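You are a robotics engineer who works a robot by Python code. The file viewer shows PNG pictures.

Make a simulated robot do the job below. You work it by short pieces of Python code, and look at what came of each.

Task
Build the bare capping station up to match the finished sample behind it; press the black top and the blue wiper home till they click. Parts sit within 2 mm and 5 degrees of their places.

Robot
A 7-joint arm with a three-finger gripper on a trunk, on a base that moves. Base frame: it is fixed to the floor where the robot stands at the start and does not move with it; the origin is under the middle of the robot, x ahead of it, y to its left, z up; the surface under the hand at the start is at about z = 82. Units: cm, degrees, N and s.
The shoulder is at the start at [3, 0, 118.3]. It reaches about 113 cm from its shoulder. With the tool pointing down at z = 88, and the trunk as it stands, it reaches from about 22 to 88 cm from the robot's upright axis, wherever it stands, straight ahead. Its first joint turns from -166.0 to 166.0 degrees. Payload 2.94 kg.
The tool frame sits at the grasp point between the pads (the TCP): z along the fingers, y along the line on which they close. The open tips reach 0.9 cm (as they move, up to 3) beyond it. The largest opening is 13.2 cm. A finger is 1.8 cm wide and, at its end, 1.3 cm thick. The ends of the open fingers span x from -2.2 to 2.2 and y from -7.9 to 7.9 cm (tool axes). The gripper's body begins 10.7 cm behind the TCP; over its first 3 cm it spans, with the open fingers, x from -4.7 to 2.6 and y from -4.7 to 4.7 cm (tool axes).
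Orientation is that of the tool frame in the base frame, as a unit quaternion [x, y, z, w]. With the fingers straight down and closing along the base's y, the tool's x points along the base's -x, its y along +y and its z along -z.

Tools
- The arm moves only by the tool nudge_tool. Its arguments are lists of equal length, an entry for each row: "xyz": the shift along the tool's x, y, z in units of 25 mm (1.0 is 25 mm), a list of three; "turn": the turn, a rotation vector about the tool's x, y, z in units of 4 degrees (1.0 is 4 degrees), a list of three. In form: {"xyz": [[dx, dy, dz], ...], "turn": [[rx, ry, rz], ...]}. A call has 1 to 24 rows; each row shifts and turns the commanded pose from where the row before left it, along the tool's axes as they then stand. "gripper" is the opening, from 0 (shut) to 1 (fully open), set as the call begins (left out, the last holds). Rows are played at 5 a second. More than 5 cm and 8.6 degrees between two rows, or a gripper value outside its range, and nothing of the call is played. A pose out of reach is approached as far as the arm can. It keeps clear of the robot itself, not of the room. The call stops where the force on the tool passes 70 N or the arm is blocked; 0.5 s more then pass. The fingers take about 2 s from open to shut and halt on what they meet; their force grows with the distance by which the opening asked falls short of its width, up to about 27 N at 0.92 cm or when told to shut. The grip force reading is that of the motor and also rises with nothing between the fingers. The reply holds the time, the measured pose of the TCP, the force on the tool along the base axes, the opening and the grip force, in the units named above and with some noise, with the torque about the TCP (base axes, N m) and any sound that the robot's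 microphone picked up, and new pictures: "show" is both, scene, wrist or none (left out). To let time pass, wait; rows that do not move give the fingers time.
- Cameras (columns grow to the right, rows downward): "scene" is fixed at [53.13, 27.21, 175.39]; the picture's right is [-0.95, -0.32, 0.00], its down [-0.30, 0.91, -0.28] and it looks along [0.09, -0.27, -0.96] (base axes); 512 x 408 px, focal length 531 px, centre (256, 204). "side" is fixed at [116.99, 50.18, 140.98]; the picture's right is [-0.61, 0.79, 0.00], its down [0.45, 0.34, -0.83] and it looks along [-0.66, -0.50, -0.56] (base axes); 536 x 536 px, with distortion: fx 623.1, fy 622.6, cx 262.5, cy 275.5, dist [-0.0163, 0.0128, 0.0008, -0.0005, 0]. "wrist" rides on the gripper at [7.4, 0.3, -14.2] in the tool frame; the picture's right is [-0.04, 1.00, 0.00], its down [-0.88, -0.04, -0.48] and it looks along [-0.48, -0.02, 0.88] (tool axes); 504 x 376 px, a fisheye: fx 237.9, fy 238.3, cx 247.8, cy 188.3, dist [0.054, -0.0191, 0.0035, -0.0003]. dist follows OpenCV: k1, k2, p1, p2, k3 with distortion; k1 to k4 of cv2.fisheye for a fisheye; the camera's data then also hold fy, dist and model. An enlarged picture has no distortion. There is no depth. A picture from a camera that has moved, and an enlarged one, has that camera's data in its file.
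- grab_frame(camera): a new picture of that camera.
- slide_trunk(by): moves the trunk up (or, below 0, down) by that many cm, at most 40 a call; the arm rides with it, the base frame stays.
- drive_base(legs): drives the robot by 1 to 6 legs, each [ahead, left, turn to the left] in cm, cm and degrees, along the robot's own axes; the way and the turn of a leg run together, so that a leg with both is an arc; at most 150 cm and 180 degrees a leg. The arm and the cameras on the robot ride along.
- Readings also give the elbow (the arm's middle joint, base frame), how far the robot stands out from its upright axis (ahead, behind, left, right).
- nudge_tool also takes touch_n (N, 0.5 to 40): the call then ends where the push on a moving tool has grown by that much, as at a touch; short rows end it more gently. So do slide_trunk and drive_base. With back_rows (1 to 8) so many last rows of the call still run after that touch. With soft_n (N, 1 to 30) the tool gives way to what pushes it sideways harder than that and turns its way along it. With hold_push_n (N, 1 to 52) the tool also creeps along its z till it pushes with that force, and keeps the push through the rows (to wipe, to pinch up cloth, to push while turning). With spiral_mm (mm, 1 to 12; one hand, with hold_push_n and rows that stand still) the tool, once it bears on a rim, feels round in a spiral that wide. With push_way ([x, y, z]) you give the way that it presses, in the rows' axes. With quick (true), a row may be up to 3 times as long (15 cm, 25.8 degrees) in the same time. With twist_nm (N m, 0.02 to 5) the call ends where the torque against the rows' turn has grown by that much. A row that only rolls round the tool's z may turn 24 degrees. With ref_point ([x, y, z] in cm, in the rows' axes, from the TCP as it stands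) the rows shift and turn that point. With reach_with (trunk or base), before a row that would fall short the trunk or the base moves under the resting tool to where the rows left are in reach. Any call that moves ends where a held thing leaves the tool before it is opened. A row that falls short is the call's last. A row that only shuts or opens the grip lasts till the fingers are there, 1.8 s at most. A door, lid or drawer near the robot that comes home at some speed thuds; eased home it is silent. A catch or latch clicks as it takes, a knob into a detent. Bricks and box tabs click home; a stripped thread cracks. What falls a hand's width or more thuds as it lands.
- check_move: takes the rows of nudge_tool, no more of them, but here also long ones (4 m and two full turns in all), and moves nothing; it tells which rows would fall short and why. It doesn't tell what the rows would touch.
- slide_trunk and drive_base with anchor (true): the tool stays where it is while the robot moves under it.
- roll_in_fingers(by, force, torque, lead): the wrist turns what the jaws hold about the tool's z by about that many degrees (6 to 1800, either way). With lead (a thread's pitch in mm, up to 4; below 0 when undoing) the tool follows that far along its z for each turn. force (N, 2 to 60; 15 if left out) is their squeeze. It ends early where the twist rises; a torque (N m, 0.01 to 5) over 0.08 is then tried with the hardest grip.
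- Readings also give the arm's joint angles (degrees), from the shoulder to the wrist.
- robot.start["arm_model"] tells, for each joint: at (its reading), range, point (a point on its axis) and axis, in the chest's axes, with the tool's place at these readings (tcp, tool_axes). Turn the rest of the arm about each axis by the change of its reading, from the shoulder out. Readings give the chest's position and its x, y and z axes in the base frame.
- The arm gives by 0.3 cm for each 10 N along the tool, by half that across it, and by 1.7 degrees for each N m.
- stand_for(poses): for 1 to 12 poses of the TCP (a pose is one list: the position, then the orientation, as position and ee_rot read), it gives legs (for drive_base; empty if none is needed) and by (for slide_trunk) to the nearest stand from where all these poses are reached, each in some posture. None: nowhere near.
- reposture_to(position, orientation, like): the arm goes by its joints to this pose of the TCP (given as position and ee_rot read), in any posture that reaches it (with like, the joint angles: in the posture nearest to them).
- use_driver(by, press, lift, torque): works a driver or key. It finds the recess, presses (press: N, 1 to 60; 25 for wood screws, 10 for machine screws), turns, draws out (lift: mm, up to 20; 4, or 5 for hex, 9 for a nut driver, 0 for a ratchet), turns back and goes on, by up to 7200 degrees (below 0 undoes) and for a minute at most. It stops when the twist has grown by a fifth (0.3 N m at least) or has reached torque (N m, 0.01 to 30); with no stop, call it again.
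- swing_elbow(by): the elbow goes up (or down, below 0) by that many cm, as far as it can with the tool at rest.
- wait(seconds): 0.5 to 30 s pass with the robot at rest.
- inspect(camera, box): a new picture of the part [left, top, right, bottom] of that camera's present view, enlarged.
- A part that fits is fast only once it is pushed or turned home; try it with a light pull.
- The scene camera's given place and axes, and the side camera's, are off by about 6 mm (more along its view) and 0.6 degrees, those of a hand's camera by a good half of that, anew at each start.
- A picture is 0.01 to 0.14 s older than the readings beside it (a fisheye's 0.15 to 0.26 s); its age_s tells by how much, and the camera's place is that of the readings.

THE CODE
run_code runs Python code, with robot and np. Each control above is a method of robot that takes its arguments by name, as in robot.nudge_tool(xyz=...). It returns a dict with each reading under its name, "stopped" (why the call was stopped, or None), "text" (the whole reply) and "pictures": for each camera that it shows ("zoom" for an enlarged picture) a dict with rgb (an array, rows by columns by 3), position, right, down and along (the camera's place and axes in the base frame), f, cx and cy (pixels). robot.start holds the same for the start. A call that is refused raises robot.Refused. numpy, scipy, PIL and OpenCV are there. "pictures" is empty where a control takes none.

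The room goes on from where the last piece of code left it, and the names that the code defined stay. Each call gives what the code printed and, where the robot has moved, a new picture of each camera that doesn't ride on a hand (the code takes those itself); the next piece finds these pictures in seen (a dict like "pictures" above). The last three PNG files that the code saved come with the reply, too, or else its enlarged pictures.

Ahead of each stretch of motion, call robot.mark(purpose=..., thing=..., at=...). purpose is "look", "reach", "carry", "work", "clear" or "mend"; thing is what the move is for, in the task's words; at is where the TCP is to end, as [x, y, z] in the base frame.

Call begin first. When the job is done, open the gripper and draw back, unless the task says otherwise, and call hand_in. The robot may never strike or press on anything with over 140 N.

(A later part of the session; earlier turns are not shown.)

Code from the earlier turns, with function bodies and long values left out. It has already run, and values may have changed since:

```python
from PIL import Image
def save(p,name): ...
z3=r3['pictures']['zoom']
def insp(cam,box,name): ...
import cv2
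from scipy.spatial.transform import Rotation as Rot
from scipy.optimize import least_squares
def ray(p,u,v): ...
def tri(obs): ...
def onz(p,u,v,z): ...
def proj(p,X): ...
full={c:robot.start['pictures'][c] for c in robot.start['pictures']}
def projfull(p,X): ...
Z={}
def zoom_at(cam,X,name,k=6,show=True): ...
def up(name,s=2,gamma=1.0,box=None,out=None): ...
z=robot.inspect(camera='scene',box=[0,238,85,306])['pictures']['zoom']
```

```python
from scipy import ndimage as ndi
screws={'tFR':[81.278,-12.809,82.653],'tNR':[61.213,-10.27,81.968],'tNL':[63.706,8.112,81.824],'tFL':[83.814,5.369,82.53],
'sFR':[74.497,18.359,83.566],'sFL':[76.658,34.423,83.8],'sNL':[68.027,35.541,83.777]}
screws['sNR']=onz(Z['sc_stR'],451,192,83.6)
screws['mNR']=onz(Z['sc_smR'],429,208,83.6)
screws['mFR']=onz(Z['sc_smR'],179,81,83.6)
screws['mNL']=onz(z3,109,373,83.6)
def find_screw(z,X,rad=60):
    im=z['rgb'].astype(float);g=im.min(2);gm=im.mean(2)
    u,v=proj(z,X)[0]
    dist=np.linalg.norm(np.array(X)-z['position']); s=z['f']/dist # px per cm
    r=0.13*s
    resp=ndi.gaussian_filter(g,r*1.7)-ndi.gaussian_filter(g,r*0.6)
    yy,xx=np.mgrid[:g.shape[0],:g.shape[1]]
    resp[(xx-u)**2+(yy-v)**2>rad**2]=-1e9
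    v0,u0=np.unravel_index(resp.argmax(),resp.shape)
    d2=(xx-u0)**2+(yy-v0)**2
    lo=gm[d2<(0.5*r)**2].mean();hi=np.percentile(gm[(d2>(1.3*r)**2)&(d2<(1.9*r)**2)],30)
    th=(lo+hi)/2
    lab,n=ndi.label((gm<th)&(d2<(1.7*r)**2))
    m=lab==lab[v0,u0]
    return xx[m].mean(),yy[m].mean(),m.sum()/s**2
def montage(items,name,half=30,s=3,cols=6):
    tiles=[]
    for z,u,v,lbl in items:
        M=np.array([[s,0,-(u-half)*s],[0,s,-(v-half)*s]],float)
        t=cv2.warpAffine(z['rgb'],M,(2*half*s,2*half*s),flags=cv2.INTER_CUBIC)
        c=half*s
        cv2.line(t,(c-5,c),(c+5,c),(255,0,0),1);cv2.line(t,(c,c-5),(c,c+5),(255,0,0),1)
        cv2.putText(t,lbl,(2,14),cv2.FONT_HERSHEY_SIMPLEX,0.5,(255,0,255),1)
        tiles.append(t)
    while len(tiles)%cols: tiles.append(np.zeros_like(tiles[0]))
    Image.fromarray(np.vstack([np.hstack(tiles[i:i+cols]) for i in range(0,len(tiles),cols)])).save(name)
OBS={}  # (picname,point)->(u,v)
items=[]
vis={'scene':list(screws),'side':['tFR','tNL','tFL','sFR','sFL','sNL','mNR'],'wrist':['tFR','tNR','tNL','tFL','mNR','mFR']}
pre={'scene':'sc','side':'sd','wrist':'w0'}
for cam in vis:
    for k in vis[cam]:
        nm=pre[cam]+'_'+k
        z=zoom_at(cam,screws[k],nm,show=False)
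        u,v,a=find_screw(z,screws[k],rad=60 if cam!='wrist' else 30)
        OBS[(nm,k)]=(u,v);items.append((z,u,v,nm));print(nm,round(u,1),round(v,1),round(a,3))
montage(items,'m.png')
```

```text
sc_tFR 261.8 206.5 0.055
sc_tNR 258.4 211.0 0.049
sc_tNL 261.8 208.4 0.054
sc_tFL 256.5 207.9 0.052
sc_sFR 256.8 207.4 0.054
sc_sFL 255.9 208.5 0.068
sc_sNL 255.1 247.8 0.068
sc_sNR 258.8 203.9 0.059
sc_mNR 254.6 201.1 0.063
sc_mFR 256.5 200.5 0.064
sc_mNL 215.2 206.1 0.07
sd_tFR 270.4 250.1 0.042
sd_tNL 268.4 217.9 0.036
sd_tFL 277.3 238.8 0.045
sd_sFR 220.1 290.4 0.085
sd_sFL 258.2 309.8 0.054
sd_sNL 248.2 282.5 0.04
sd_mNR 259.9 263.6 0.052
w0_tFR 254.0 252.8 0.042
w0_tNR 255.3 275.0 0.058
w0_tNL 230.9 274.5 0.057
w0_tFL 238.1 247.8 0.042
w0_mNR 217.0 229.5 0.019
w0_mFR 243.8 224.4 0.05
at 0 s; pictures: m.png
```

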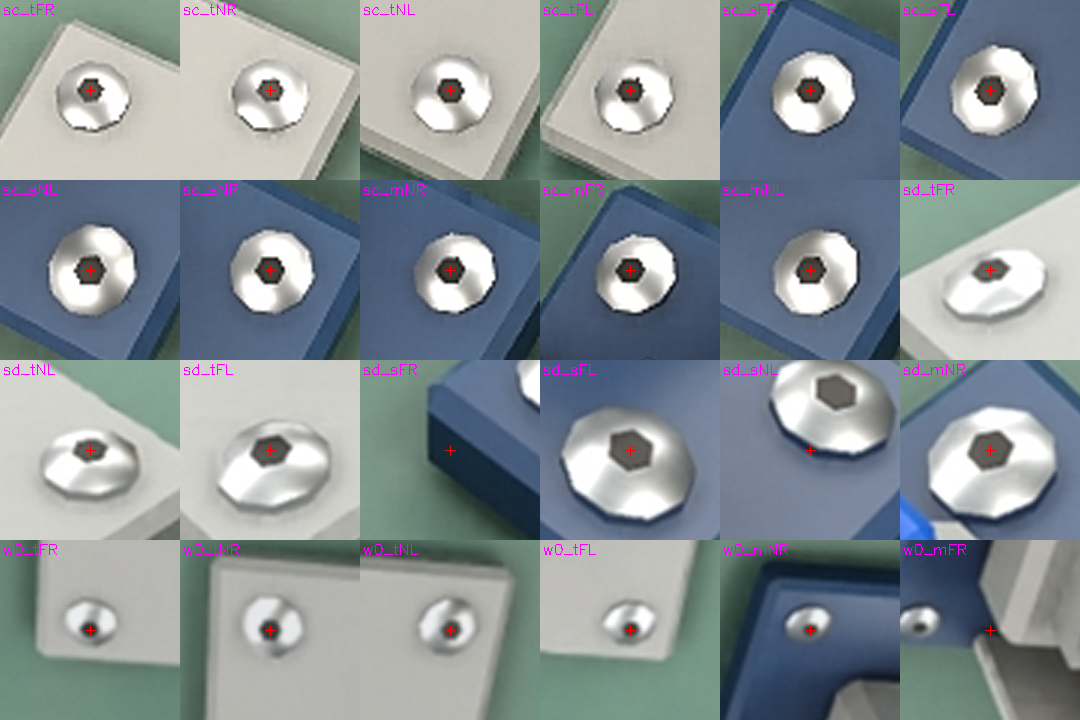

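```python
def refine_dark(z,u0,v0,r):
    gm=z['rgb'].astype(float).mean(2)
    yy,xx=np.mgrid[:gm.shape[0],:gm.shape[1]]
    for it in range(3):
        d2=(xx-u0)**2+(yy-v0)**2
        lo=np.percentile(gm[d2<(0.9*r)**2],20);hi=np.percentile(gm[(d2>(1.2*r)**2)&(d2<(1.8*r)**2)],40)
        lab,n=ndi.label((gm<(lo+hi)/2)&(d2<(1.5*r)**2))
        ids=lab[d2<(0.7*r)**2];ids=ids[ids>0];m=lab==np.bincount(ids).argmax()
        u0,v0=xx[m].mean(),yy[m].mean()
    return u0,v0
items=[]
for nm,k,u,v,r in [('sd_sNL','sNL',256.8,263,7),('sd_sFR','sFR',259,254,6.5),('w0_mFR','mFR',220,223,2.6),('w0_mNR','mNR',217,229.5,2.6)]:
    u,v=refine_dark(Z[nm],u,v,r);OBS[(nm,k)]=(u,v);items.append((Z[nm],u,v,nm))
def pick(nm,k,u,v,s=2):
    OBS[(nm,k)]=((u+.5)/s-.5,(v+.5)/s-.5); items.append((Z[nm],*OBS[(nm,k)],nm[:3]+k))
pick('sc_car','holeR',540,301);pick('sd_car','holeR',382,318);pick('w0_car','holeR',389,566)
pick('sc_car','holeL',144.5,638);pick('sd_car','holeL',595,716.5);pick('w0_car','holeL',749,728)
pick('sc_car','stud',341,459);pick('sd_car','stud',484,484)
pick('sc_car','wipeF',609,32);pick('sd_car','wipeF',154,45);pick('w0_car','wipeF',203,634)
pick('sc_stR','postR',378,596);pick('sd_stR','postR',754,535)
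pick('sc_stL','postL',429,507);pick('sd_stL','postL',696,457)
pick('sc_stL','disc',611,238);pick('sd_stL','disc',337,375)
pick('sc_stR','slFR',393,240);pick('sd_stR','slFR',242,573)
pick('sc_stR','slFL',336,345);pick('sd_stR','slFL',362,657)
pick('sc_stR','slNR',720,407);pick('sd_stR','slNR',580,314)
pick('sc_stR','slNL',665,514);pick('sd_stR','slNL',701,393)
pick('sc_blk','bFR',462,477);pick('sd_blk','bFR',560,507);pick('w0_blk','bFR',605,538)
pick('sc_blk','bNR',616,636);pick('sd_blk','bNR',868,417);pick('w0_blk','bNR',685,402)
pick('sc_blk','bFL',235,670);pick('sd_blk','bFL',669,771);pick('w0_blk','bFL',795,614)
pick('sd_blk','bNL',989,672);pick('w0_blk','bNL',879,484)
pick('sc_car','gNR',514,634);pick('sd_car','gNR',777,450)
pick('sc_car','gFL',389,735);pick('sd_car','gFL',822,571)
pick('sc_car','gNL',447,765);pick('sd_car','gNL',893,528)
pick('sc_car','gFR',451,612);pick('sd_car','gFR',707,491)
pick('sc_car','cNL',290,711);pick('sd_car','cNL',753,628)
pick('sc_car','cFL',98,498);pick('sd_car','cFL',387,735)
pick('sc_car','cNR',590,444);pick('sd_car','cNR',581,326)
pick('sc_car','cFR',398,244);pick('sd_car','cFR',231,422)
montage(items,'m.png',half=20,s=3,cols=9)
```

```text
at 0 s; pictures: m.png
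```

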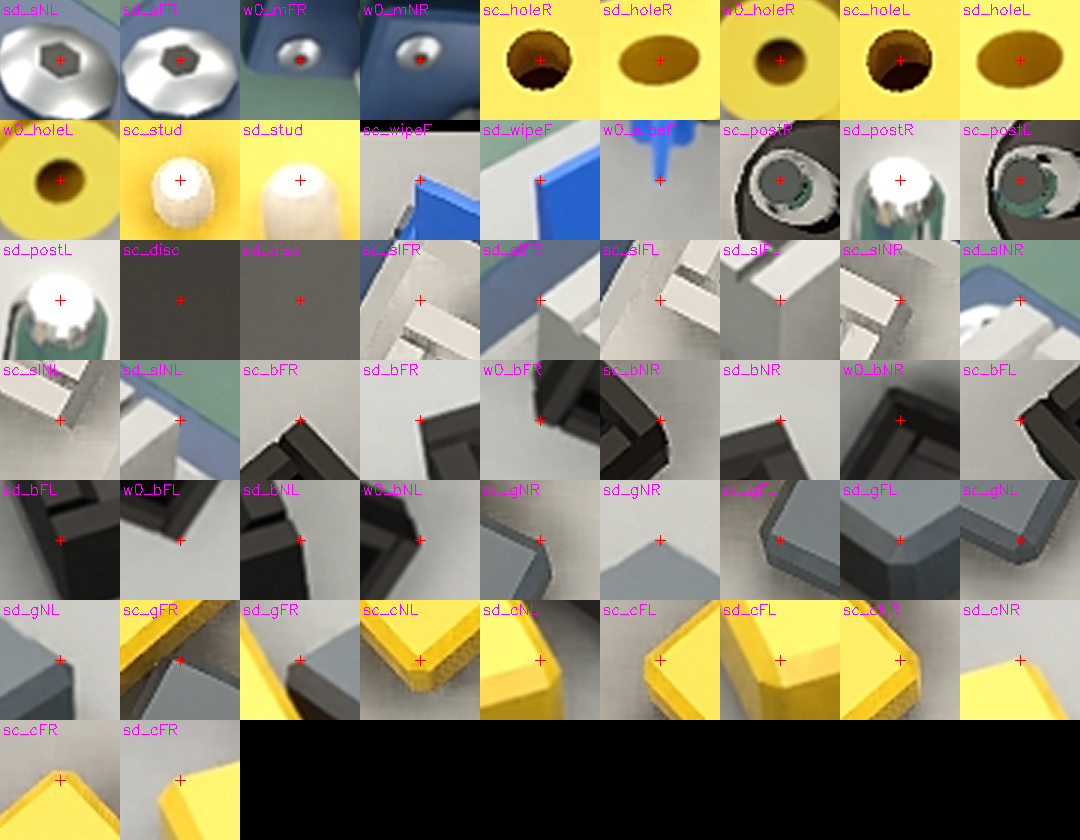

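```python
CAL={'scene':np.zeros(6),'side':np.zeros(6),'wrist':np.zeros(6)}
POSE={}  # per wrist stop small correction (base frame)
def camR(p):
    R=np.c_[p['right'],p['down'],p['along']];U,S,Vt=np.linalg.svd(R);return U@Vt
def corr(p,cal=None,dp=None):
    c=(cal or CAL)[p['cam']]
    if '_R' not in p: p['_R']=camR(p)
    R0=p['_R'];R=R0@Rot.from_rotvec(np.radians(c[3:])).as_matrix()
    pos=np.array(p['position'])+R0@c[:3]
    if dp is not None:
        pos=pos+dp[:3];R=Rot.from_rotvec(np.radians(dp[3:])).as_matrix()@R
    q=dict(p);q.update(position=pos,right=R[:,0],down=R[:,1],along=R[:,2]);return q
def C(nm): return corr(Z[nm],None,POSE.get(nm.split('_')[0]))
SAMEZ=[['tFR','tNR','tNL','tFL'],['sFR','sFL','sNL','sNR','mNR','mFR','mNL'],['holeR','holeL'],['postR','postL'],['slFR','slFL','slNR','slNL'],['bFR','bNR','bFL','bNL'],['gNR','gFL','gNL','gFR'],['cNL','cFL','cNR','cFR']]
PT={}
EXTRA=[]
def sig(nm,k): return 0.5 if k in screws or k.startswith('hole') else 1.0
def BA(verbose=True,sp=0.02,sr=0.05):
    names=sorted({k for _,k in OBS})
    for k in names:
        if k not in PT:
            o=[(C(nm),*uv) for (nm,kk),uv in OBS.items() if kk==k]
            PT[k]=tri(o)[0] if len(o)>1 else onz(*o[0],83.6)
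    stops=sorted({nm.split('_')[0] for nm,_ in OBS if Z[nm]['cam']=='wrist'})
    cams=['scene','side','wrist']
    x0=np.r_[np.concatenate([CAL[c] for c in cams]),np.concatenate([POSE.get(s,np.zeros(6)) for s in stops]),np.concatenate([PT[k] for k in names])]
    bypic={}
    for (nm,k),uv in OBS.items(): bypic.setdefault(nm,[]).append((k,uv))
    def unpack(x):
        cal={c:x[6*i:6*i+6] for i,c in enumerate(cams)}
        po={s:x[18+6*i:24+6*i] for i,s in enumerate(stops)}
        o=18+6*len(stops)
        return cal,po,{k:x[o+3*i:o+3*i+3] for i,k in enumerate(names)}
    def res(x,lab=None):
        cal,po,pt=unpack(x);r=[]
        for nm,l in bypic.items():
            q=corr(Z[nm],cal,po.get(nm.split('_')[0]))
            e=(proj(q,np.array([pt[k] for k,_ in l]))-np.array([uv for _,uv in l]))
            if lab is not None: lab+= [(nm,k,ee) for (k,_),ee in zip(l,e)]
            r.append((e/np.array([sig(nm,k) for k,_ in l])[:,None]).ravel())
        for c in cams:
            s=0.55 if c=='wrist' else 1
            r.append(cal[c]/(s*np.array([.35,.35,.6,.35,.35,.35])))
        for s in stops: r.append(po[s]/np.array([sp]*3+[sr]*3))
        for g in SAMEZ:
            zz=np.array([pt[k][2] for k in g if k in pt])
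            if len(zz)>1: r.append((zz-zz.mean())/0.005)
        for f in EXTRA: r.append(np.atleast_1d(f(pt,cal,po)))
        return np.concatenate(r)
    s=least_squares(res,x0,loss='soft_l1',f_scale=2)
    cal,po,pt=unpack(s.x);CAL.update(cal);POSE.update(po);PT.update(pt)
    cov=np.linalg.pinv(s.jac.T@s.jac);sc,spo,spt=unpack(np.sqrt(np.diag(cov)))
    lab=[];res(s.x,lab)
    print('cost',s.cost,'rms px',np.sqrt(np.mean([e**2 for _,_,e in lab])))
    for nm,k,e in lab:
        if np.abs(e).max()>2: print('  big',nm,k,e)
    for c in cams: print(c,CAL[c],'+-',sc[c])
    for c in stops: print(c,POSE[c])
    if verbose:
        for k in names: print(k,PT[k],'+-',spt[k])
BA()
print(np.linalg.norm(PT['holeL']-PT['holeR']),np.linalg.norm(PT['postL']-PT['postR']))
```

```text
cost 21.928525709481445 rms px 0.520684356116755
  big sc_car gNR [0.165 3.092]
scene [ 0.116 -0.066  0.252  0.179  0.047 -0.5  ] +- [0.235 0.211 0.366 0.096 0.142 0.139]
side [-0.109  0.012 -0.245 -0.088  0.192  0.201] +- [0.241 0.276 0.437 0.07  0.126 0.092]
wrist [ 0.048 -0.01  -0.042  0.236  0.079  0.034] +- [0.178 0.174 0.237 0.125 0.115 0.136]
w0 [-0.     0.001  0.     0.006  0.013  0.   ]
bFL [81.082  2.675 84.587] +- [0.238 0.186 0.336]
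bFR [78.975 -1.307 84.587] +- [0.234 0.19  0.336]
bNL [77.949  4.298 84.586] +- [0.228 0.184 0.336]
bNR [75.843  0.326 84.586] +- [0.224 0.186 0.336]
cFL [73.348  1.712 83.697] +- [0.217 0.185 0.342]
cFR [70.45  -3.646 83.698] +- [0.215 0.192 0.342]
cNL [69.452  3.857 83.698] +- [0.208 0.182 0.342]
cNR [66.569 -1.545 83.699] +- [0.207 0.188 0.342]
disc [71.219 28.542 85.472] +- [0.208 0.218 0.333]
gFL [67.984  3.642 83.457] +- [0.206 0.183 0.343]
gFR [67.73   1.567 83.458] +- [0.206 0.184 0.343]
gNL [66.947  3.818 83.458] +- [0.204 0.182 0.343]
gNR [66.667  1.68  83.458] +- [0.205 0.186 0.343]
holeL [71.853  3.576 83.888] +- [0.212 0.181 0.34 ]
holeR [68.06  -3.418 83.888] +- [0.209 0.189 0.34 ]
mFR [96.942 15.184 83.136] +- [0.3   0.205 0.342]
mNL [90.38  32.463 83.136] +- [0.273 0.243 0.342]
mNR [88.28  16.322 83.136] +- [0.26  0.198 0.342]
postL [71.764 32.484 87.512] +- [0.209 0.231 0.323]
postR [70.729 24.614 87.512] +- [0.205 0.206 0.323]
sFL [76.389 34.289 83.136] +- [0.223 0.24  0.342]
sFR [74.29  18.136 83.136] +- [0.215 0.193 0.342]
sNL [67.718 35.418 83.136] +- [0.204 0.243 0.342]
sNR [65.617 19.265 83.136] +- [0.197 0.193 0.342]
slFL [72.94  21.532 85.69 ] +- [0.21  0.199 0.331]
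slFR [72.733 19.913 85.69 ] +- [0.21  0.195 0.331]
slNL [67.758 22.224 85.69 ] +- [0.2   0.199 0.331]
slNR [67.556 20.591 85.69 ] +- [0.199 0.196 0.331]
stud [69.961  0.096 84.309] +- [0.211 0.186 0.341]
tFL [83.442  5.319 82.923] +- [0.245 0.187 0.343]
tFR [ 81.091 -12.805  82.923] +- [0.249 0.218 0.343]
tNL [63.346  7.932 82.923] +- [0.197 0.179 0.343]
tNR [ 60.99  -10.201  82.923] +- [0.207 0.206 0.343]
wipeF [68.108 -6.923 86.487] +- [0.211 0.196 0.33 ]
7.956215323681763 7.938161878417408
at 0 s; pictures: none, as the robot has not moved
```

```python
z=robot.inspect(camera='side',box=[155,0,295,100])['pictures']['zoom'];z['cam']='side';Z['sd_f0']=z;up('sd_f0')
z=robot.inspect(camera='scene',box=[260,70,380,166])['pictures']['zoom'];z['cam']='scene';Z['sc_f0']=z;up('sc_f0')
z=robot.inspect(camera='wrist',box=[60,100,450,330])['pictures']['zoom'];z['cam']='wrist';Z['w0_f0']=z;up('w0_f0')
```

```text
at 0 s; pictures: sd_f0.png, sc_f0.png, w0_f0.png
```

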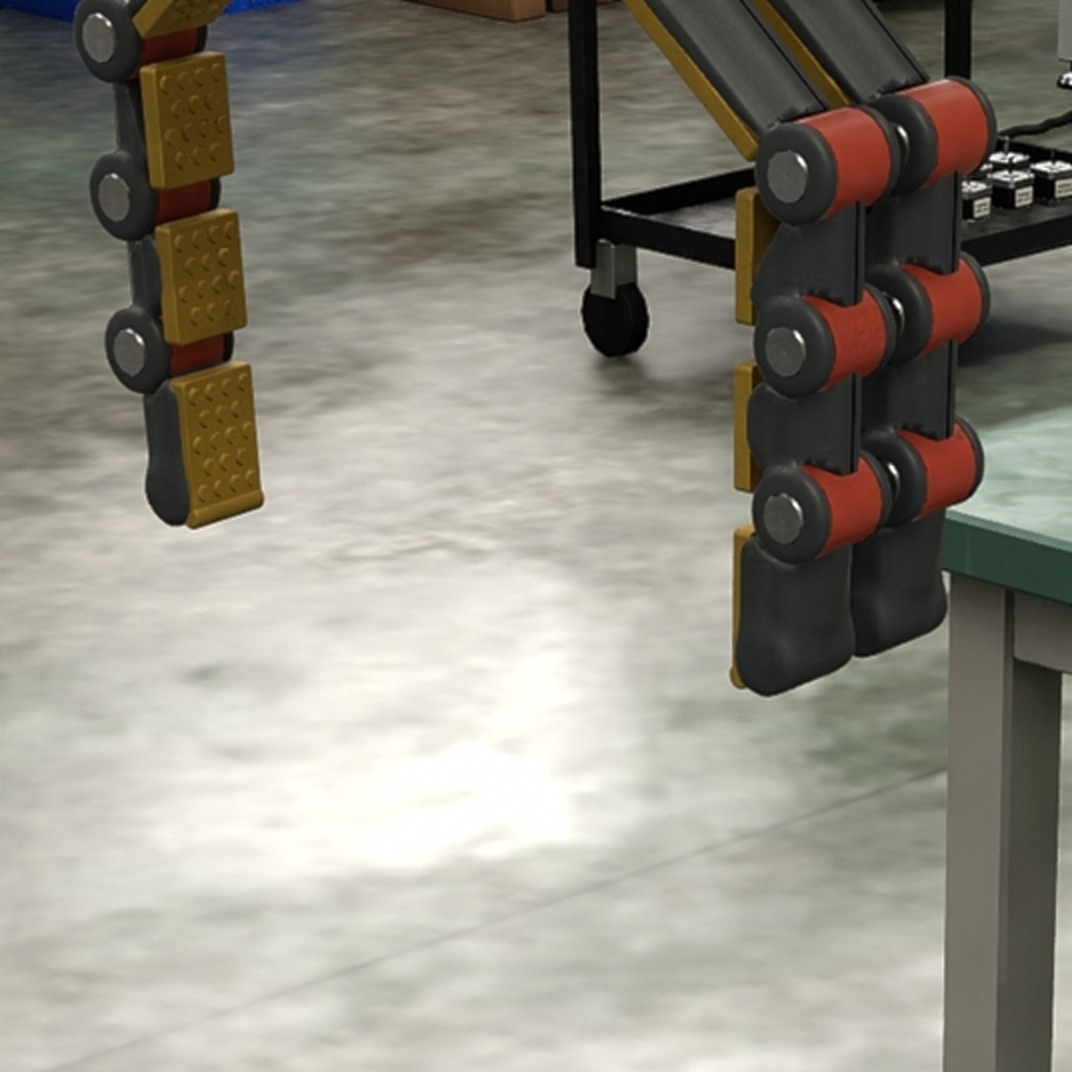

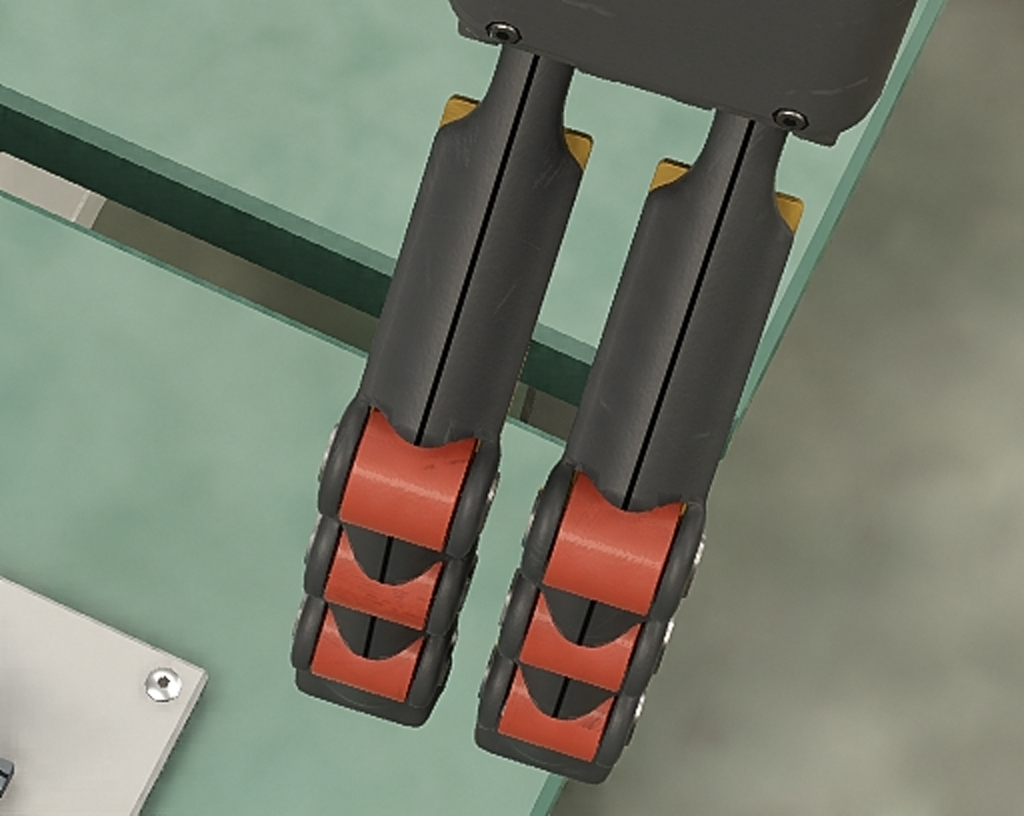

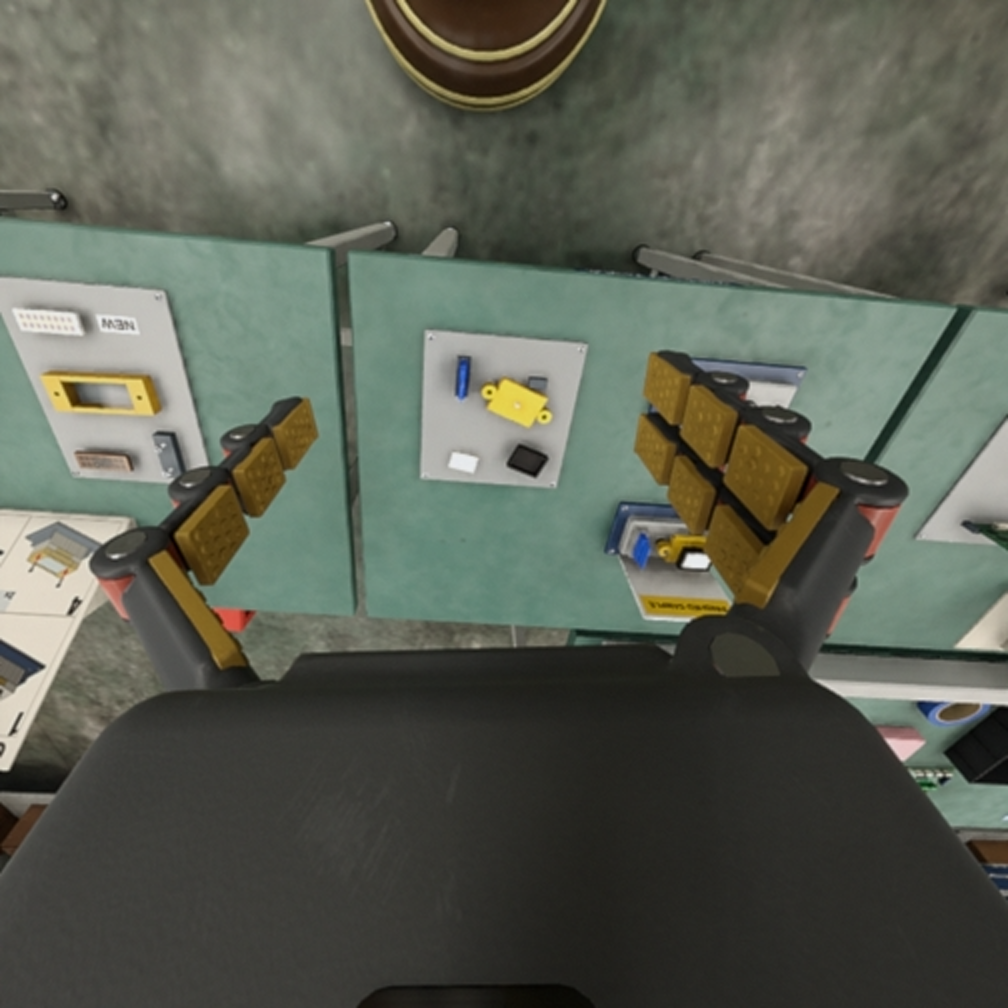

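```python
from scipy.spatial.transform import Slerp
def Rtool(h):
    y=np.array([np.cos(np.radians(h)),np.sin(np.radians(h)),0]);z=np.array([0,0,-1.]);return Rot.from_matrix(np.c_[np.cross(y,z),y,z])
def heading(R):
    y=R.as_matrix()[:,1];return np.degrees(np.arctan2(y[1],y[0]))
S={'p':np.array(robot.start['position'],float),'R':Rot.from_quat(robot.start['ee_rot']),'last':robot.start}
def mkrows(ps,Rs):
    p,R=S['p'],S['R'];xyz=[];turn=[]
    for q,Q in zip(ps,Rs):
        xyz.append((R.inv().apply(q-p)/2.5).tolist());turn.append((np.degrees((R.inv()*Q).as_rotvec())/4).tolist());p,R=q,Q
    return xyz,turn
def bez(ctrl,t):
    c=[np.array(x,float)[None]*np.ones((len(t),1)) for x in ctrl]
    while len(c)>1: c=[(1-t[:,None])*a+t[:,None]*b for a,b in zip(c[:-1],c[1:])]
    return c[0]
def plan(p1,R1=None,via=(),step=3.5,astep=8.0,n=None,rwin=(0,1)):
    R1=S['R'] if R1 is None else R1
    t=np.linspace(0,1,400);c=bez([S['p'],*via,p1],t);L=np.r_[0,np.cumsum(np.linalg.norm(np.diff(c,axis=0),axis=1))]+1e-9*t
    sl=Slerp([0,1],Rot.concatenate([S['R'],R1]))
    for N in ([n] if n else range(1,49)):
        k=np.arange(N)+.5;w=np.minimum(1,np.minimum(k,N-k)/min(2.5,N/2));s=np.cumsum(w)/w.sum()
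        ps=np.c_[[np.interp(s*L[-1],L,c[:,i]) for i in range(3)]].T
        Rs=[sl(float(np.clip((x-rwin[0])/(rwin[1]-rwin[0]),0,1))) for x in s]
        xyz,turn=mkrows(ps,Rs)
        if np.linalg.norm(xyz,axis=1).max()*2.5<=step and np.linalg.norm(turn,axis=1).max()*4<=astep: break
    return ps,Rs,xyz,turn
def report(r):
    S['last']=r
    R=Rot.from_quat(r['ee_rot'])
    print(r['text'].replace('\n',' | ') if r['stopped'] or 'sound' in r['text'] or 'click' in r['text'] else ' | '.join(l for l in r['text'].split('\n') if not l.startswith(('elbow','stands','chest','robot x'))))
    print('  cmd',S['p'],'err',np.array(r['position'])-S['p'],'heading',round(heading(R),2),'rot err',np.degrees((R*S['R'].inv()).as_rotvec()))
def go(p1,R1=None,via=(),step=3.5,astep=8.0,n=None,rwin=(0,1),still=0,**kw):
    ps,Rs,xyz,turn=plan(np.array(p1,float),R1,via,step,astep,n,rwin)
    xyz+=[[0,0,0]]*still;turn+=[[0,0,0]]*still
    assert len(xyz)<=24,len(xyz)
    r=robot.nudge_tool(xyz=xyz,turn=turn,**kw)
    S['p'],S['R']=ps[-1],Rs[-1]
    report(r);return r
cc=(PT['holeL']+PT['holeR'])/2;a=PT['holeL']-PT['holeR'];a[2]=0;a/=np.linalg.norm(a)
hc=np.degrees(np.arctan2(a[1],a[0]))-90
g=cc-1.55*a;print(cc,hc,g)
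hov=np.r_[g[:2],92.0]
ps,Rs,xyz,turn=plan(hov,Rtool(hc),via=[hov+[0,0,12]]);print(len(xyz))
print(robot.check_move(xyz=xyz,turn=turn)['text'])
print(robot.stand_for(poses=[[*g[:2],85.6,*Rtool(hc).as_quat()],[71,27,88.5,*Rtool(-7.5).as_quat()],[78.5,1.5,86.3,*Rtool(-28).as_quat()],[78.8,-7.3,85.7,*Rtool(-19).as_quat()],[66,-6.6,87,*Rtool(82.5).as_quat()],[70.2,21,89,*Rtool(82.5).as_quat()]])['text'])
```

```text
[69.957  0.079 83.888] -28.474755536523354 [69.218 -1.284 83.888]
18
every row is in reach
legs: [[7.5, 0.0, 0.0]]
by: 0.0
at 0 s; pictures: scene, side
```

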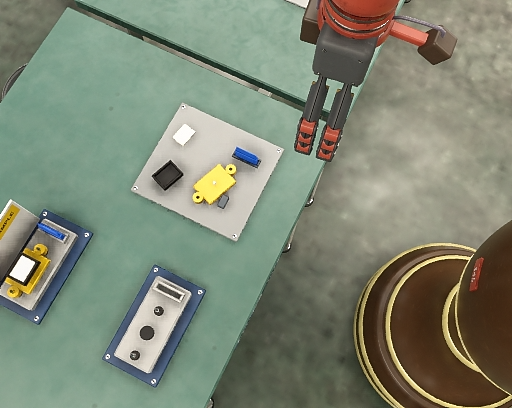

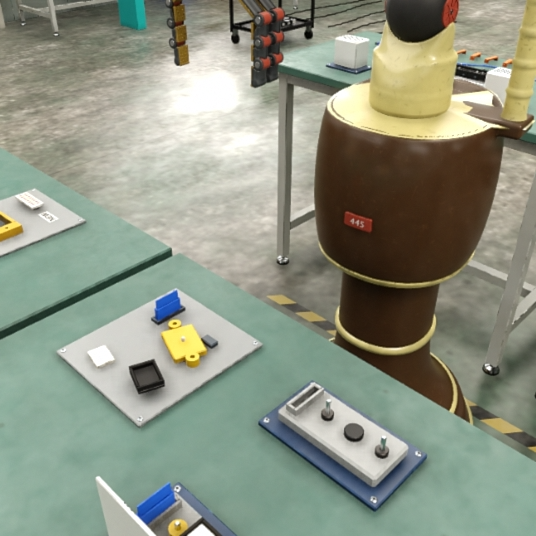

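```python
L=[([*g[:2],85.6],hc),([71,27,88.5],-7.5),([78.5,1.5,86.3],-28),([71.2,28.5,90],-7.5),([78.8,-7.3,85.5],-19),([71.2,28.5,92],-7.5),([66,-6.6,87],82.5),([70.2,21,88],82.5)]
xyz,turn=mkrows([np.array(p,float) for p,h in L],[Rtool(h) for p,h in L])
print(robot.check_move(xyz=xyz,turn=turn)['text'])
for p,h in L: print(p,robot.stand_for(poses=[[*p,*Rtool(h).as_quat()]])['text'].replace('\n',' '))
for x in (81,83,85,87):
    xyz,turn=mkrows([np.array([x,-7.3,85.5])],[Rtool(-19)]);print(x,robot.check_move(xyz=xyz,turn=turn)['text'])
```

```text
every row is in reach
[np.float64(69.21766832142511), np.float64(-1.283769510509931), 85.6] legs: [] by: 0.0
[71, 27, 88.5] legs: [[7.5, 0.0, 0.0]] by: 0.0
[78.5, 1.5, 86.3] legs: [[7.5, 0.0, 0.0]] by: 0.0
[71.2, 28.5, 90] legs: [[7.5, 0.0, 0.0]] by: 0.0
[78.8, -7.3, 85.5] legs: [[7.5, 0.0, 0.0]] by: 0.0
[71.2, 28.5, 92] legs: [[7.5, 0.0, 0.0]] by: 0.0
[66, -6.6, 87] legs: [] by: 0.0
[70.2, 21, 88] legs: [[0.0, 7.5, 0.0]] by: 0.0
81 every row is in reach
83 every row is in reach
85 every row is in reach
87 every row is in reach
at 0 s; pictures: scene, side
```

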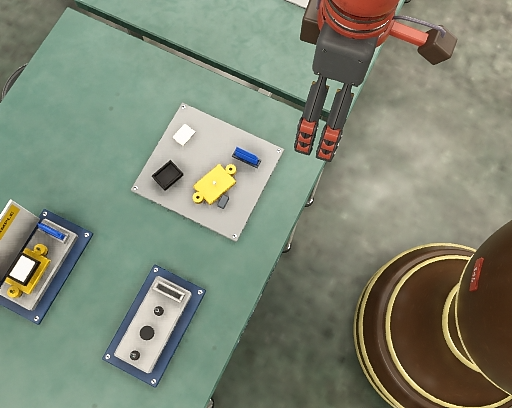

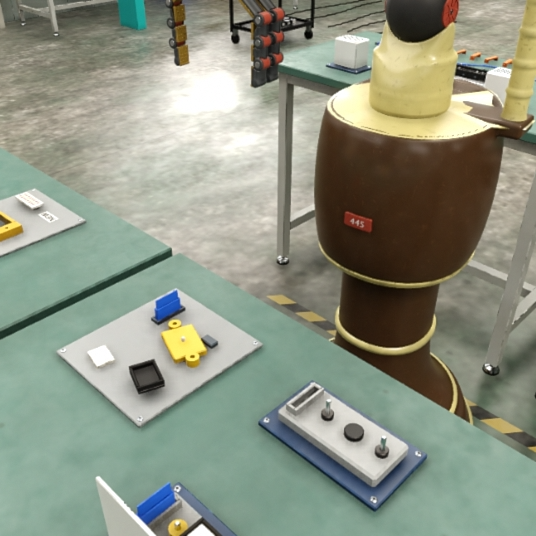

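```python
robot.mark(purpose='reach',thing='yellow carrier of the capping station',at=[float(g[0]),float(g[1]),85.7])
r=go(hov,Rtool(hc),via=[hov+[0,0,12]],gripper=0.44,still=2)
RD={'w0':robot.start,'w1':r}
w=robot.grab_frame(camera='wrist');print(w['text']);w=w['pictures']['wrist'];w['cam']='wrist';Z['wfull']=w;up('wfull')
print({k:(v if k!='rgb' else v.shape) for k,v in w.items()})
w=robot.grab_frame(camera='wrist')['pictures']['wrist']
print({k:(v if k!='rgb' else v.shape) for k,v in w.items()})
```

```text
clock: 5.1 | position: [69.09, -1.42, 92.36] | ee_rot: [0.859, 0.512, 0.0, -0.001] | ft_force: [-1.1, 0.6, 1.3] | mean force: [-0.01, -0.2, 0.05] | moment: [0.02, 0.01, 0.01] | finger_gap: 5.82 | gripper_force: 0.0 | joint angles: [1.4, 32.9, 24.3, 77.6, 0.3, 44.9, 116.9] | joints allow a turn about the tool's z of: [50.0, -290.0] | trunk travel left (down, up): [-24.7, 29.3]
  cmd [69.218 -1.284 92.   ] err [-0.128 -0.136  0.36 ] heading -28.41 rot err [0.098 0.059 0.068]
taken
{'position': array([ 72.82,   4.79, 106.64]), 'right': array([ 0.857, -0.515, -0.001]), 'down': array([-0.453, -0.755,  0.474]), 'along': array([-0.244, -0.406, -0.88 ]), 'f': 237.9, 'cx': 247.8, 'cy': 188.3, 'fy': 238.3, 'dist': array([ 0.054, -0.019,  0.004, -0.   ]), 'model': 'fisheye', 'age_s': 0.248, 'rgb': (376, 504, 3), 'cam': 'wrist'}
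{'position': array([ 72.82,   4.79, 106.64]), 'right': array([ 0.857, -0.515, -0.001]), 'down': array([-0.453, -0.755,  0.474]), 'along': array([-0.244, -0.406, -0.88 ]), 'f': 237.9, 'cx': 247.8, 'cy': 188.3, 'fy': 238.3, 'dist': array([ 0.054, -0.019,  0.004, -0.   ]), 'model': 'fisheye', 'age_s': 0.248, 'rgb': (376, 504, 3)}
at 5 s; pictures: scene, side, wfull.png
```

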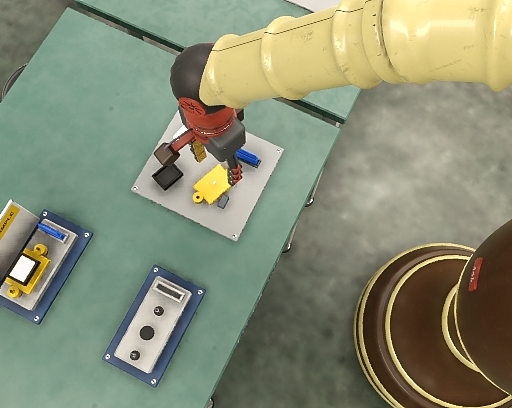

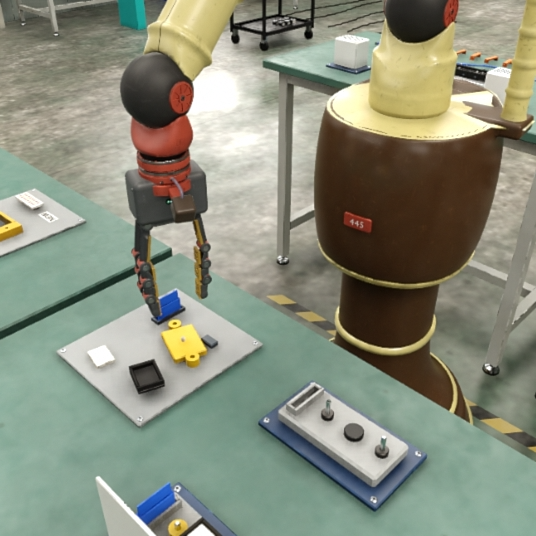

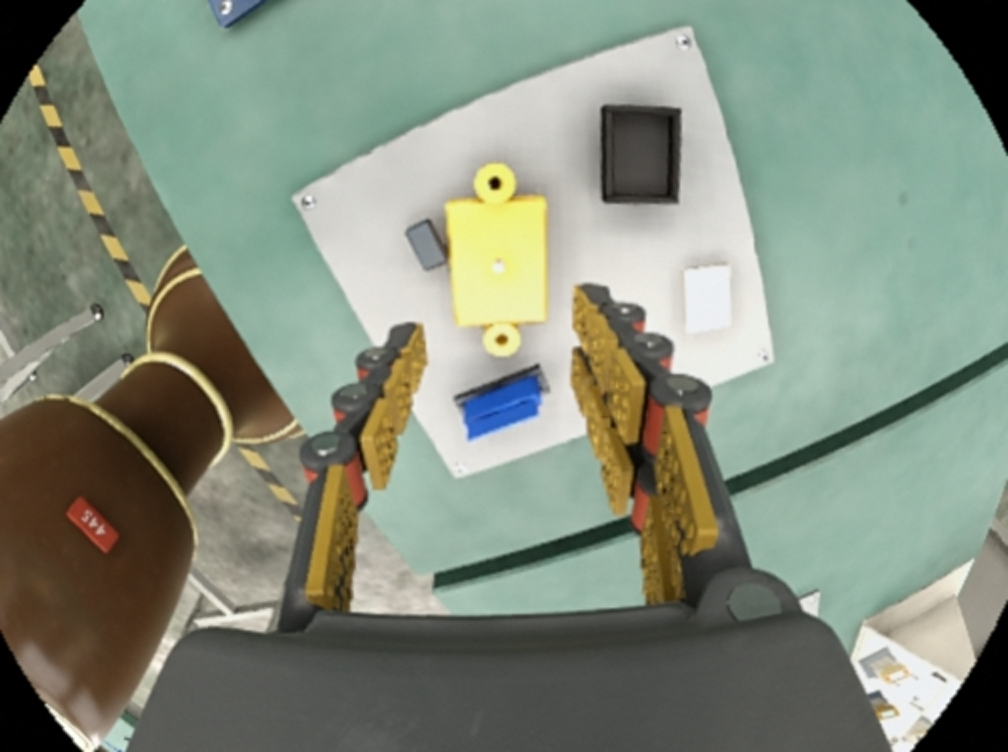

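```python
def camtool(p,r):
    R=Rot.from_quat(r['ee_rot']);return R.inv().apply(p['position']-np.array(r['position'])),R.inv().as_matrix()@camR(p)
print(camtool(Z['w0_car'],RD['w0']));print(camtool(Z['wfull'],RD['w1']))
def zoom_at(cam,X,name,k=6,show=True,gamma=1.0):
    p=dict(full[cam]) if cam!='wrist' else robot.grab_frame(camera='wrist')['pictures']['wrist']
    p['cam']=cam;p=corr(p)
    H,W=p['rgb'].shape[:2]
    u,v=projfull(p,X)[0]
    w=W/k;h=(H/k if cam=='scene' else min(H,W/k))
    l=int(round(np.clip(u-w/2,0,W-w)));t=int(round(np.clip(v-h/2,0,H-h)))
    z=robot.inspect(camera=cam,box=[l,t,min(W,int(round(l+w))),min(H,int(round(t+h)))])['pictures']['zoom'];z['cam']=cam
    Z[name]=z
    if show: up(name,gamma=gamma)
    return z
items=[]
for k in ['tFR','tNR','tNL','tFL','sNR','holeR','holeL','stud','bFR','bNR','bFL','bNL','wipeF','gNL','gFL','gNR']:
    nm='w1_'+k;z=zoom_at('wrist',PT[k],nm,show=False)
    u,v=proj(C(nm),PT[k])[0];items.append((z,u,v,nm));print(nm,round(u,1),round(v,1),z['f'],z['cx'],z['cy'],z['along'])
montage(items,'m.png',half=40,s=3,cols=4)
```

```text
(array([  7.439,   0.161, -14.316]), array([[-0.044, -0.879, -0.474],
       [ 0.999, -0.039, -0.02 ],
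       [-0.001, -0.475,  0.88 ]]))
(array([  7.251,   0.302, -14.273]), array([[-0.045, -0.879, -0.474],
       [ 0.999, -0.04 , -0.02 ],
       [-0.001, -0.475,  0.88 ]]))
w1_tFR 220.1 259.4 1020.1 -408.8 322.0 [-0.244 -0.406 -0.88 ]
w1_tNR 259.2 241.3 1348.6 371.9 -10.1 [-0.244 -0.406 -0.88 ]
w1_tNL 287.5 287.5 1034.4 749.0 721.0 [-0.244 -0.406 -0.88 ]
w1_tFL 229.8 164.9 786.6 -149.0 873.0 [-0.244 -0.406 -0.88 ]
w1_sNR 256.2 91.0 650.5 790.5 821.1 [-0.244 -0.406 -0.88 ]
w1_holeR 248.6 255.8 1385.7 244.5 386.6 [-0.244 -0.406 -0.88 ]
w1_holeL 252.3 274.1 1180.9 267.9 803.0 [-0.244 -0.406 -0.88 ]
w1_stud 250.4 264.8 1326.3 256.7 600.0 [-0.244 -0.406 -0.88 ]
w1_bFR 217.8 284.6 1065.4 -216.4 729.5 [-0.244 -0.406 -0.88 ]
w1_bNR 232.0 277.9 1148.3 -37.0 744.6 [-0.244 -0.406 -0.88 ]
w1_bFL 212.6 298.4 828.8 -153.1 863.6 [-0.244 -0.406 -0.88 ]
w1_bNL 225.1 289.8 915.0 -1.9 900.6 [-0.244 -0.406 -0.88 ]
w1_wipeF 247.3 245.6 1383.7 135.1 156.2 [-0.244 -0.406 -0.88 ]
w1_gNL 268.9 271.8 1216.8 520.1 680.3 [-0.244 -0.406 -0.88 ]
w1_gFL 270.1 276.4 1212.3 468.8 705.2 [-0.244 -0.406 -0.88 ]
w1_gNR 268.0 267.2 1292.3 476.3 586.7 [-0.244 -0.406 -0.88 ]
at 5 s; pictures: m.png
```

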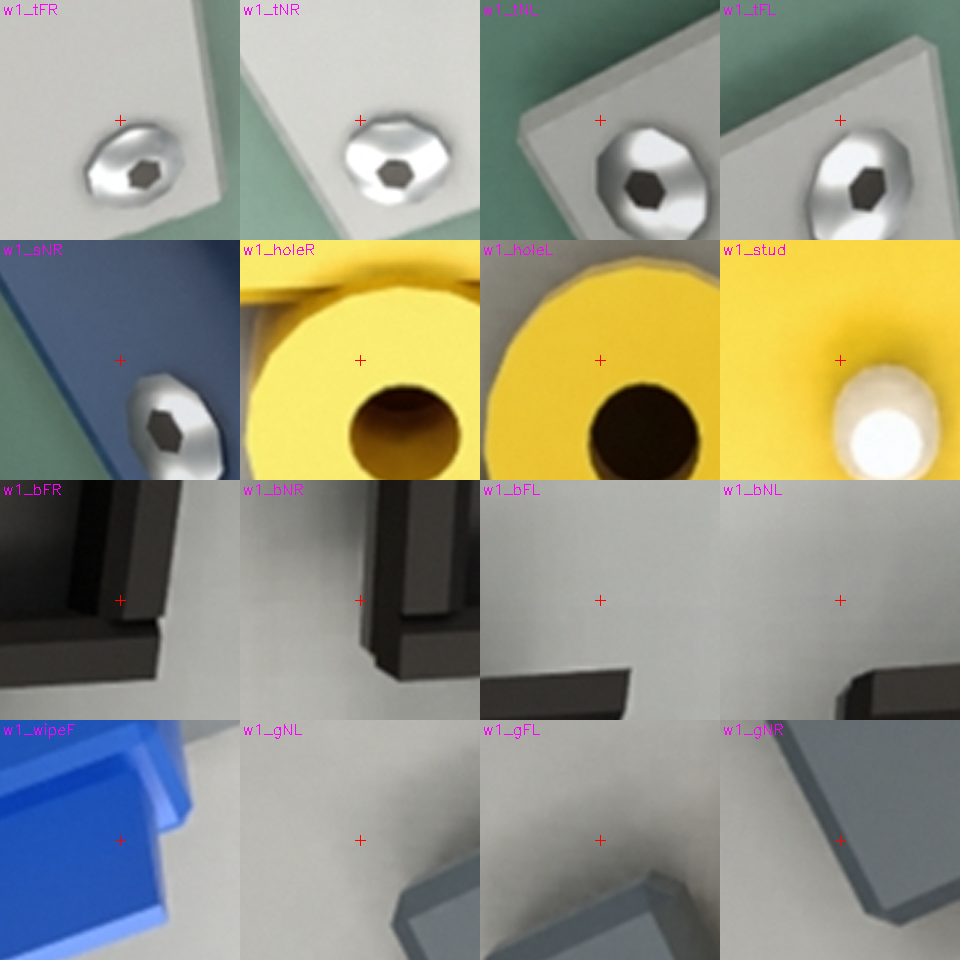

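```python
def from_montage(items,picks,half,s,cols):
    out=[]
    for i,(z,u,v,nm) in enumerate(items):
        k=nm.split('_',1)[1]
        if k in picks:
            x,y=picks[k];cx=(i%cols)*2*half*s+half*s;cy=(i//cols)*2*half*s+half*s
            out.append((nm,k,u+(x-cx)/s,v+(y-cy)/s))
    return out
def fit_circle_edge(z,u0,v0,r,tol=0.35,chan=None):
    im=z['rgb'].astype(float);gm=im.mean(2) if chan is None else im@np.array(chan,float)
    gm=ndi.gaussian_filter(gm,0.7)
    for it in range(2):
        pts=[]
        for t in np.linspace(0,2*np.pi,72,endpoint=False):
            rr=np.arange(r*(1-tol),r*(1+tol),0.1)
            pr=ndi.map_coordinates(gm,[v0+rr*np.sin(t),u0+rr*np.cos(t)],order=3)
            j=np.abs(np.gradient(pr)).argmax();pts.append((u0+rr[j]*np.cos(t),v0+rr[j]*np.sin(t)))
        (u0,v0),ax,an=cv2.fitEllipse(np.array(pts,np.float32))
    return u0,v0,ax
pk=from_montage(items,{'tFR':(144,174),'tNR':(395,174),'tNL':(645,190),'tFL':(867,190),'sNR':(165,431),'holeR':(404,436),'holeL':(644,440),'stud':(886,443),'bFR':(156,678),'bNR':(401,681),'bFL':(631,668),'bNL':(875,670),'wipeF':(165,914),'gNL':(407,920),'gFL':(650,903)},40,3,4)
it2=[]
for nm,k,u,v in pk:
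    if k in screws: u,v=refine_dark(Z[nm],u,v,6.5)
    if k.startswith('hole'):
        u,v,ax=fit_circle_edge(Z[nm],u,v,18);print(ax)
    OBS[(nm,k)]=(u,v)
for nm,r_ in (('sc_car',10.3),('sd_car',11.5),('w0_car',8)):
    for k in ('holeR','holeL'):
        u,v,ax=fit_circle_edge(Z[nm],*OBS[(nm,k)],r_);print(nm,k,OBS[(nm,k)],u,v,ax);OBS[(nm,k)]=(u,v)
del OBS[('sc_car','gNR')]
BA(sp=0.03)
print(np.linalg.norm(PT['holeL']-PT['holeR']),np.linalg.norm(PT['postL']-PT['postR']))
tip=np.array(RD['w1']['position'])-[0,0,3]
zoom_at('side',tip+[0,0,1],'sd_f1',k=5.5)
Rm=S['R'].as_matrix()
zoom_at('wrist',tip+Rm@[0,-3.2,-0.5],'w1_fa',k=6,gamma=0.7)
zoom_at('wrist',tip+Rm@[0,3.2,-0.5],'w1_fb',k=6,gamma=0.7)
```

```text
(33.706199645996094, 36.810401916503906)
(36.92658615112305, 40.090457916259766)
sc_car holeR (269.75, 150.25) 269.2770080566406 150.1025390625 (19.990633010864258, 21.417123794555664)
sc_car holeL (72.0, 318.75) 71.70597076416016 318.75579833984375 (20.638391494750977, 21.854040145874023)
sd_car holeR (190.75, 158.75) 190.39974975585938 158.71839904785156 (16.45682716369629, 26.88454818725586)
sd_car holeL (297.25, 358.0) 297.0557556152344 357.67303466796875 (18.98520851135254, 28.794857025146484)
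w0_car holeR (194.25, 282.75) 194.24502563476562 283.2646484375 (15.425389289855957, 16.857994079589844)
w0_car holeL (374.25, 363.75) 374.1373596191406 364.04736328125 (14.279919624328613, 16.50153923034668)
cost 26.005780077796288 rms px 0.49876803893605626
  big sc_car gFL [-3.264 -1.268]
  big w0_blk bNR [-0.625  2.064]
scene [ 0.365 -0.314  0.431  0.193  0.021 -0.489] +- [0.184 0.16  0.277 0.086 0.106 0.136]
side [-0.306 -0.227  0.122 -0.076  0.21   0.21 ] +- [0.199 0.203 0.246 0.058 0.121 0.086]
wrist [-0.125 -0.128 -0.089  0.176 -0.031  0.007] +- [0.061 0.119 0.2   0.062 0.084 0.127]
w0 [ 0.001 -0.     0.006  0.014  0.005 -0.007]
w1 [-0.     0.005 -0.007  0.012  0.01   0.005]
bFL [80.923  2.381 84.739] +- [0.069 0.065 0.235]
bFR [78.817 -1.6   84.739] +- [0.063 0.058 0.235]
bNL [77.808  4.019 84.738] +- [0.065 0.062 0.235]
bNR [75.697  0.036 84.738] +- [0.058 0.054 0.235]
cFL [73.2    1.417 83.842] +- [0.059 0.058 0.237]
cFR [70.308 -3.926 83.843] +- [0.052 0.051 0.237]
cNL [69.314  3.558 83.842] +- [0.056 0.057 0.237]
cNR [66.437 -1.83  83.843] +- [0.05  0.051 0.237]
disc [71.078 28.179 85.6  ] +- [0.098 0.102 0.236]
gFL [67.909  3.392 83.625] +- [0.053 0.054 0.237]
gFR [67.602  1.283 83.624] +- [0.053 0.053 0.237]
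gNL [66.818  3.515 83.625] +- [0.051 0.052 0.237]
gNR [66.548  1.451 83.625] +- [0.06  0.061 0.237]
holeL [71.713  3.278 84.045] +- [0.054 0.053 0.235]
holeR [67.936 -3.694 84.045] +- [0.044 0.042 0.235]
mFR [96.746 14.849 83.271] +- [0.116 0.107 0.235]
mNL [90.197 32.089 83.271] +- [0.129 0.127 0.235]
mNR [88.099 15.984 83.272] +- [0.097 0.094 0.235]
postL [71.623 32.112 87.634] +- [0.106 0.111 0.233]
postR [70.588 24.26  87.634] +- [0.09  0.093 0.233]
sFL [76.239 33.911 83.271] +- [0.113 0.117 0.235]
sFR [74.141 17.797 83.271] +- [0.079 0.081 0.235]
sNL [67.588 35.04  83.271] +- [0.11  0.116 0.235]
sNR [65.481 18.917 83.271] +- [0.074 0.079 0.235]
slFL [72.795 21.186 85.821] +- [0.085 0.088 0.234]
slFR [72.589 19.57  85.821] +- [0.082 0.085 0.234]
slNL [67.625 21.877 85.82 ] +- [0.083 0.087 0.234]
slNR [67.423 20.248 85.821] +- [0.08  0.084 0.234]
stud [69.824 -0.192 84.453] +- [0.05  0.05  0.238]
tFL [83.271  5.013 83.071] +- [0.075 0.07  0.235]
tFR [ 80.923 -13.066  83.071] +- [0.067 0.059 0.235]
tNL [63.222  7.625 83.071] +- [0.052 0.056 0.236]
tNR [ 60.869 -10.451  83.071] +- [0.041 0.04  0.235]
wipeF [67.981 -7.191 86.626] +- [0.045 0.043 0.235]
7.929452540502366 7.919752023050792
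at 5 s; pictures: sd_f1.png, w1_fa.png, w1_fb.png
```

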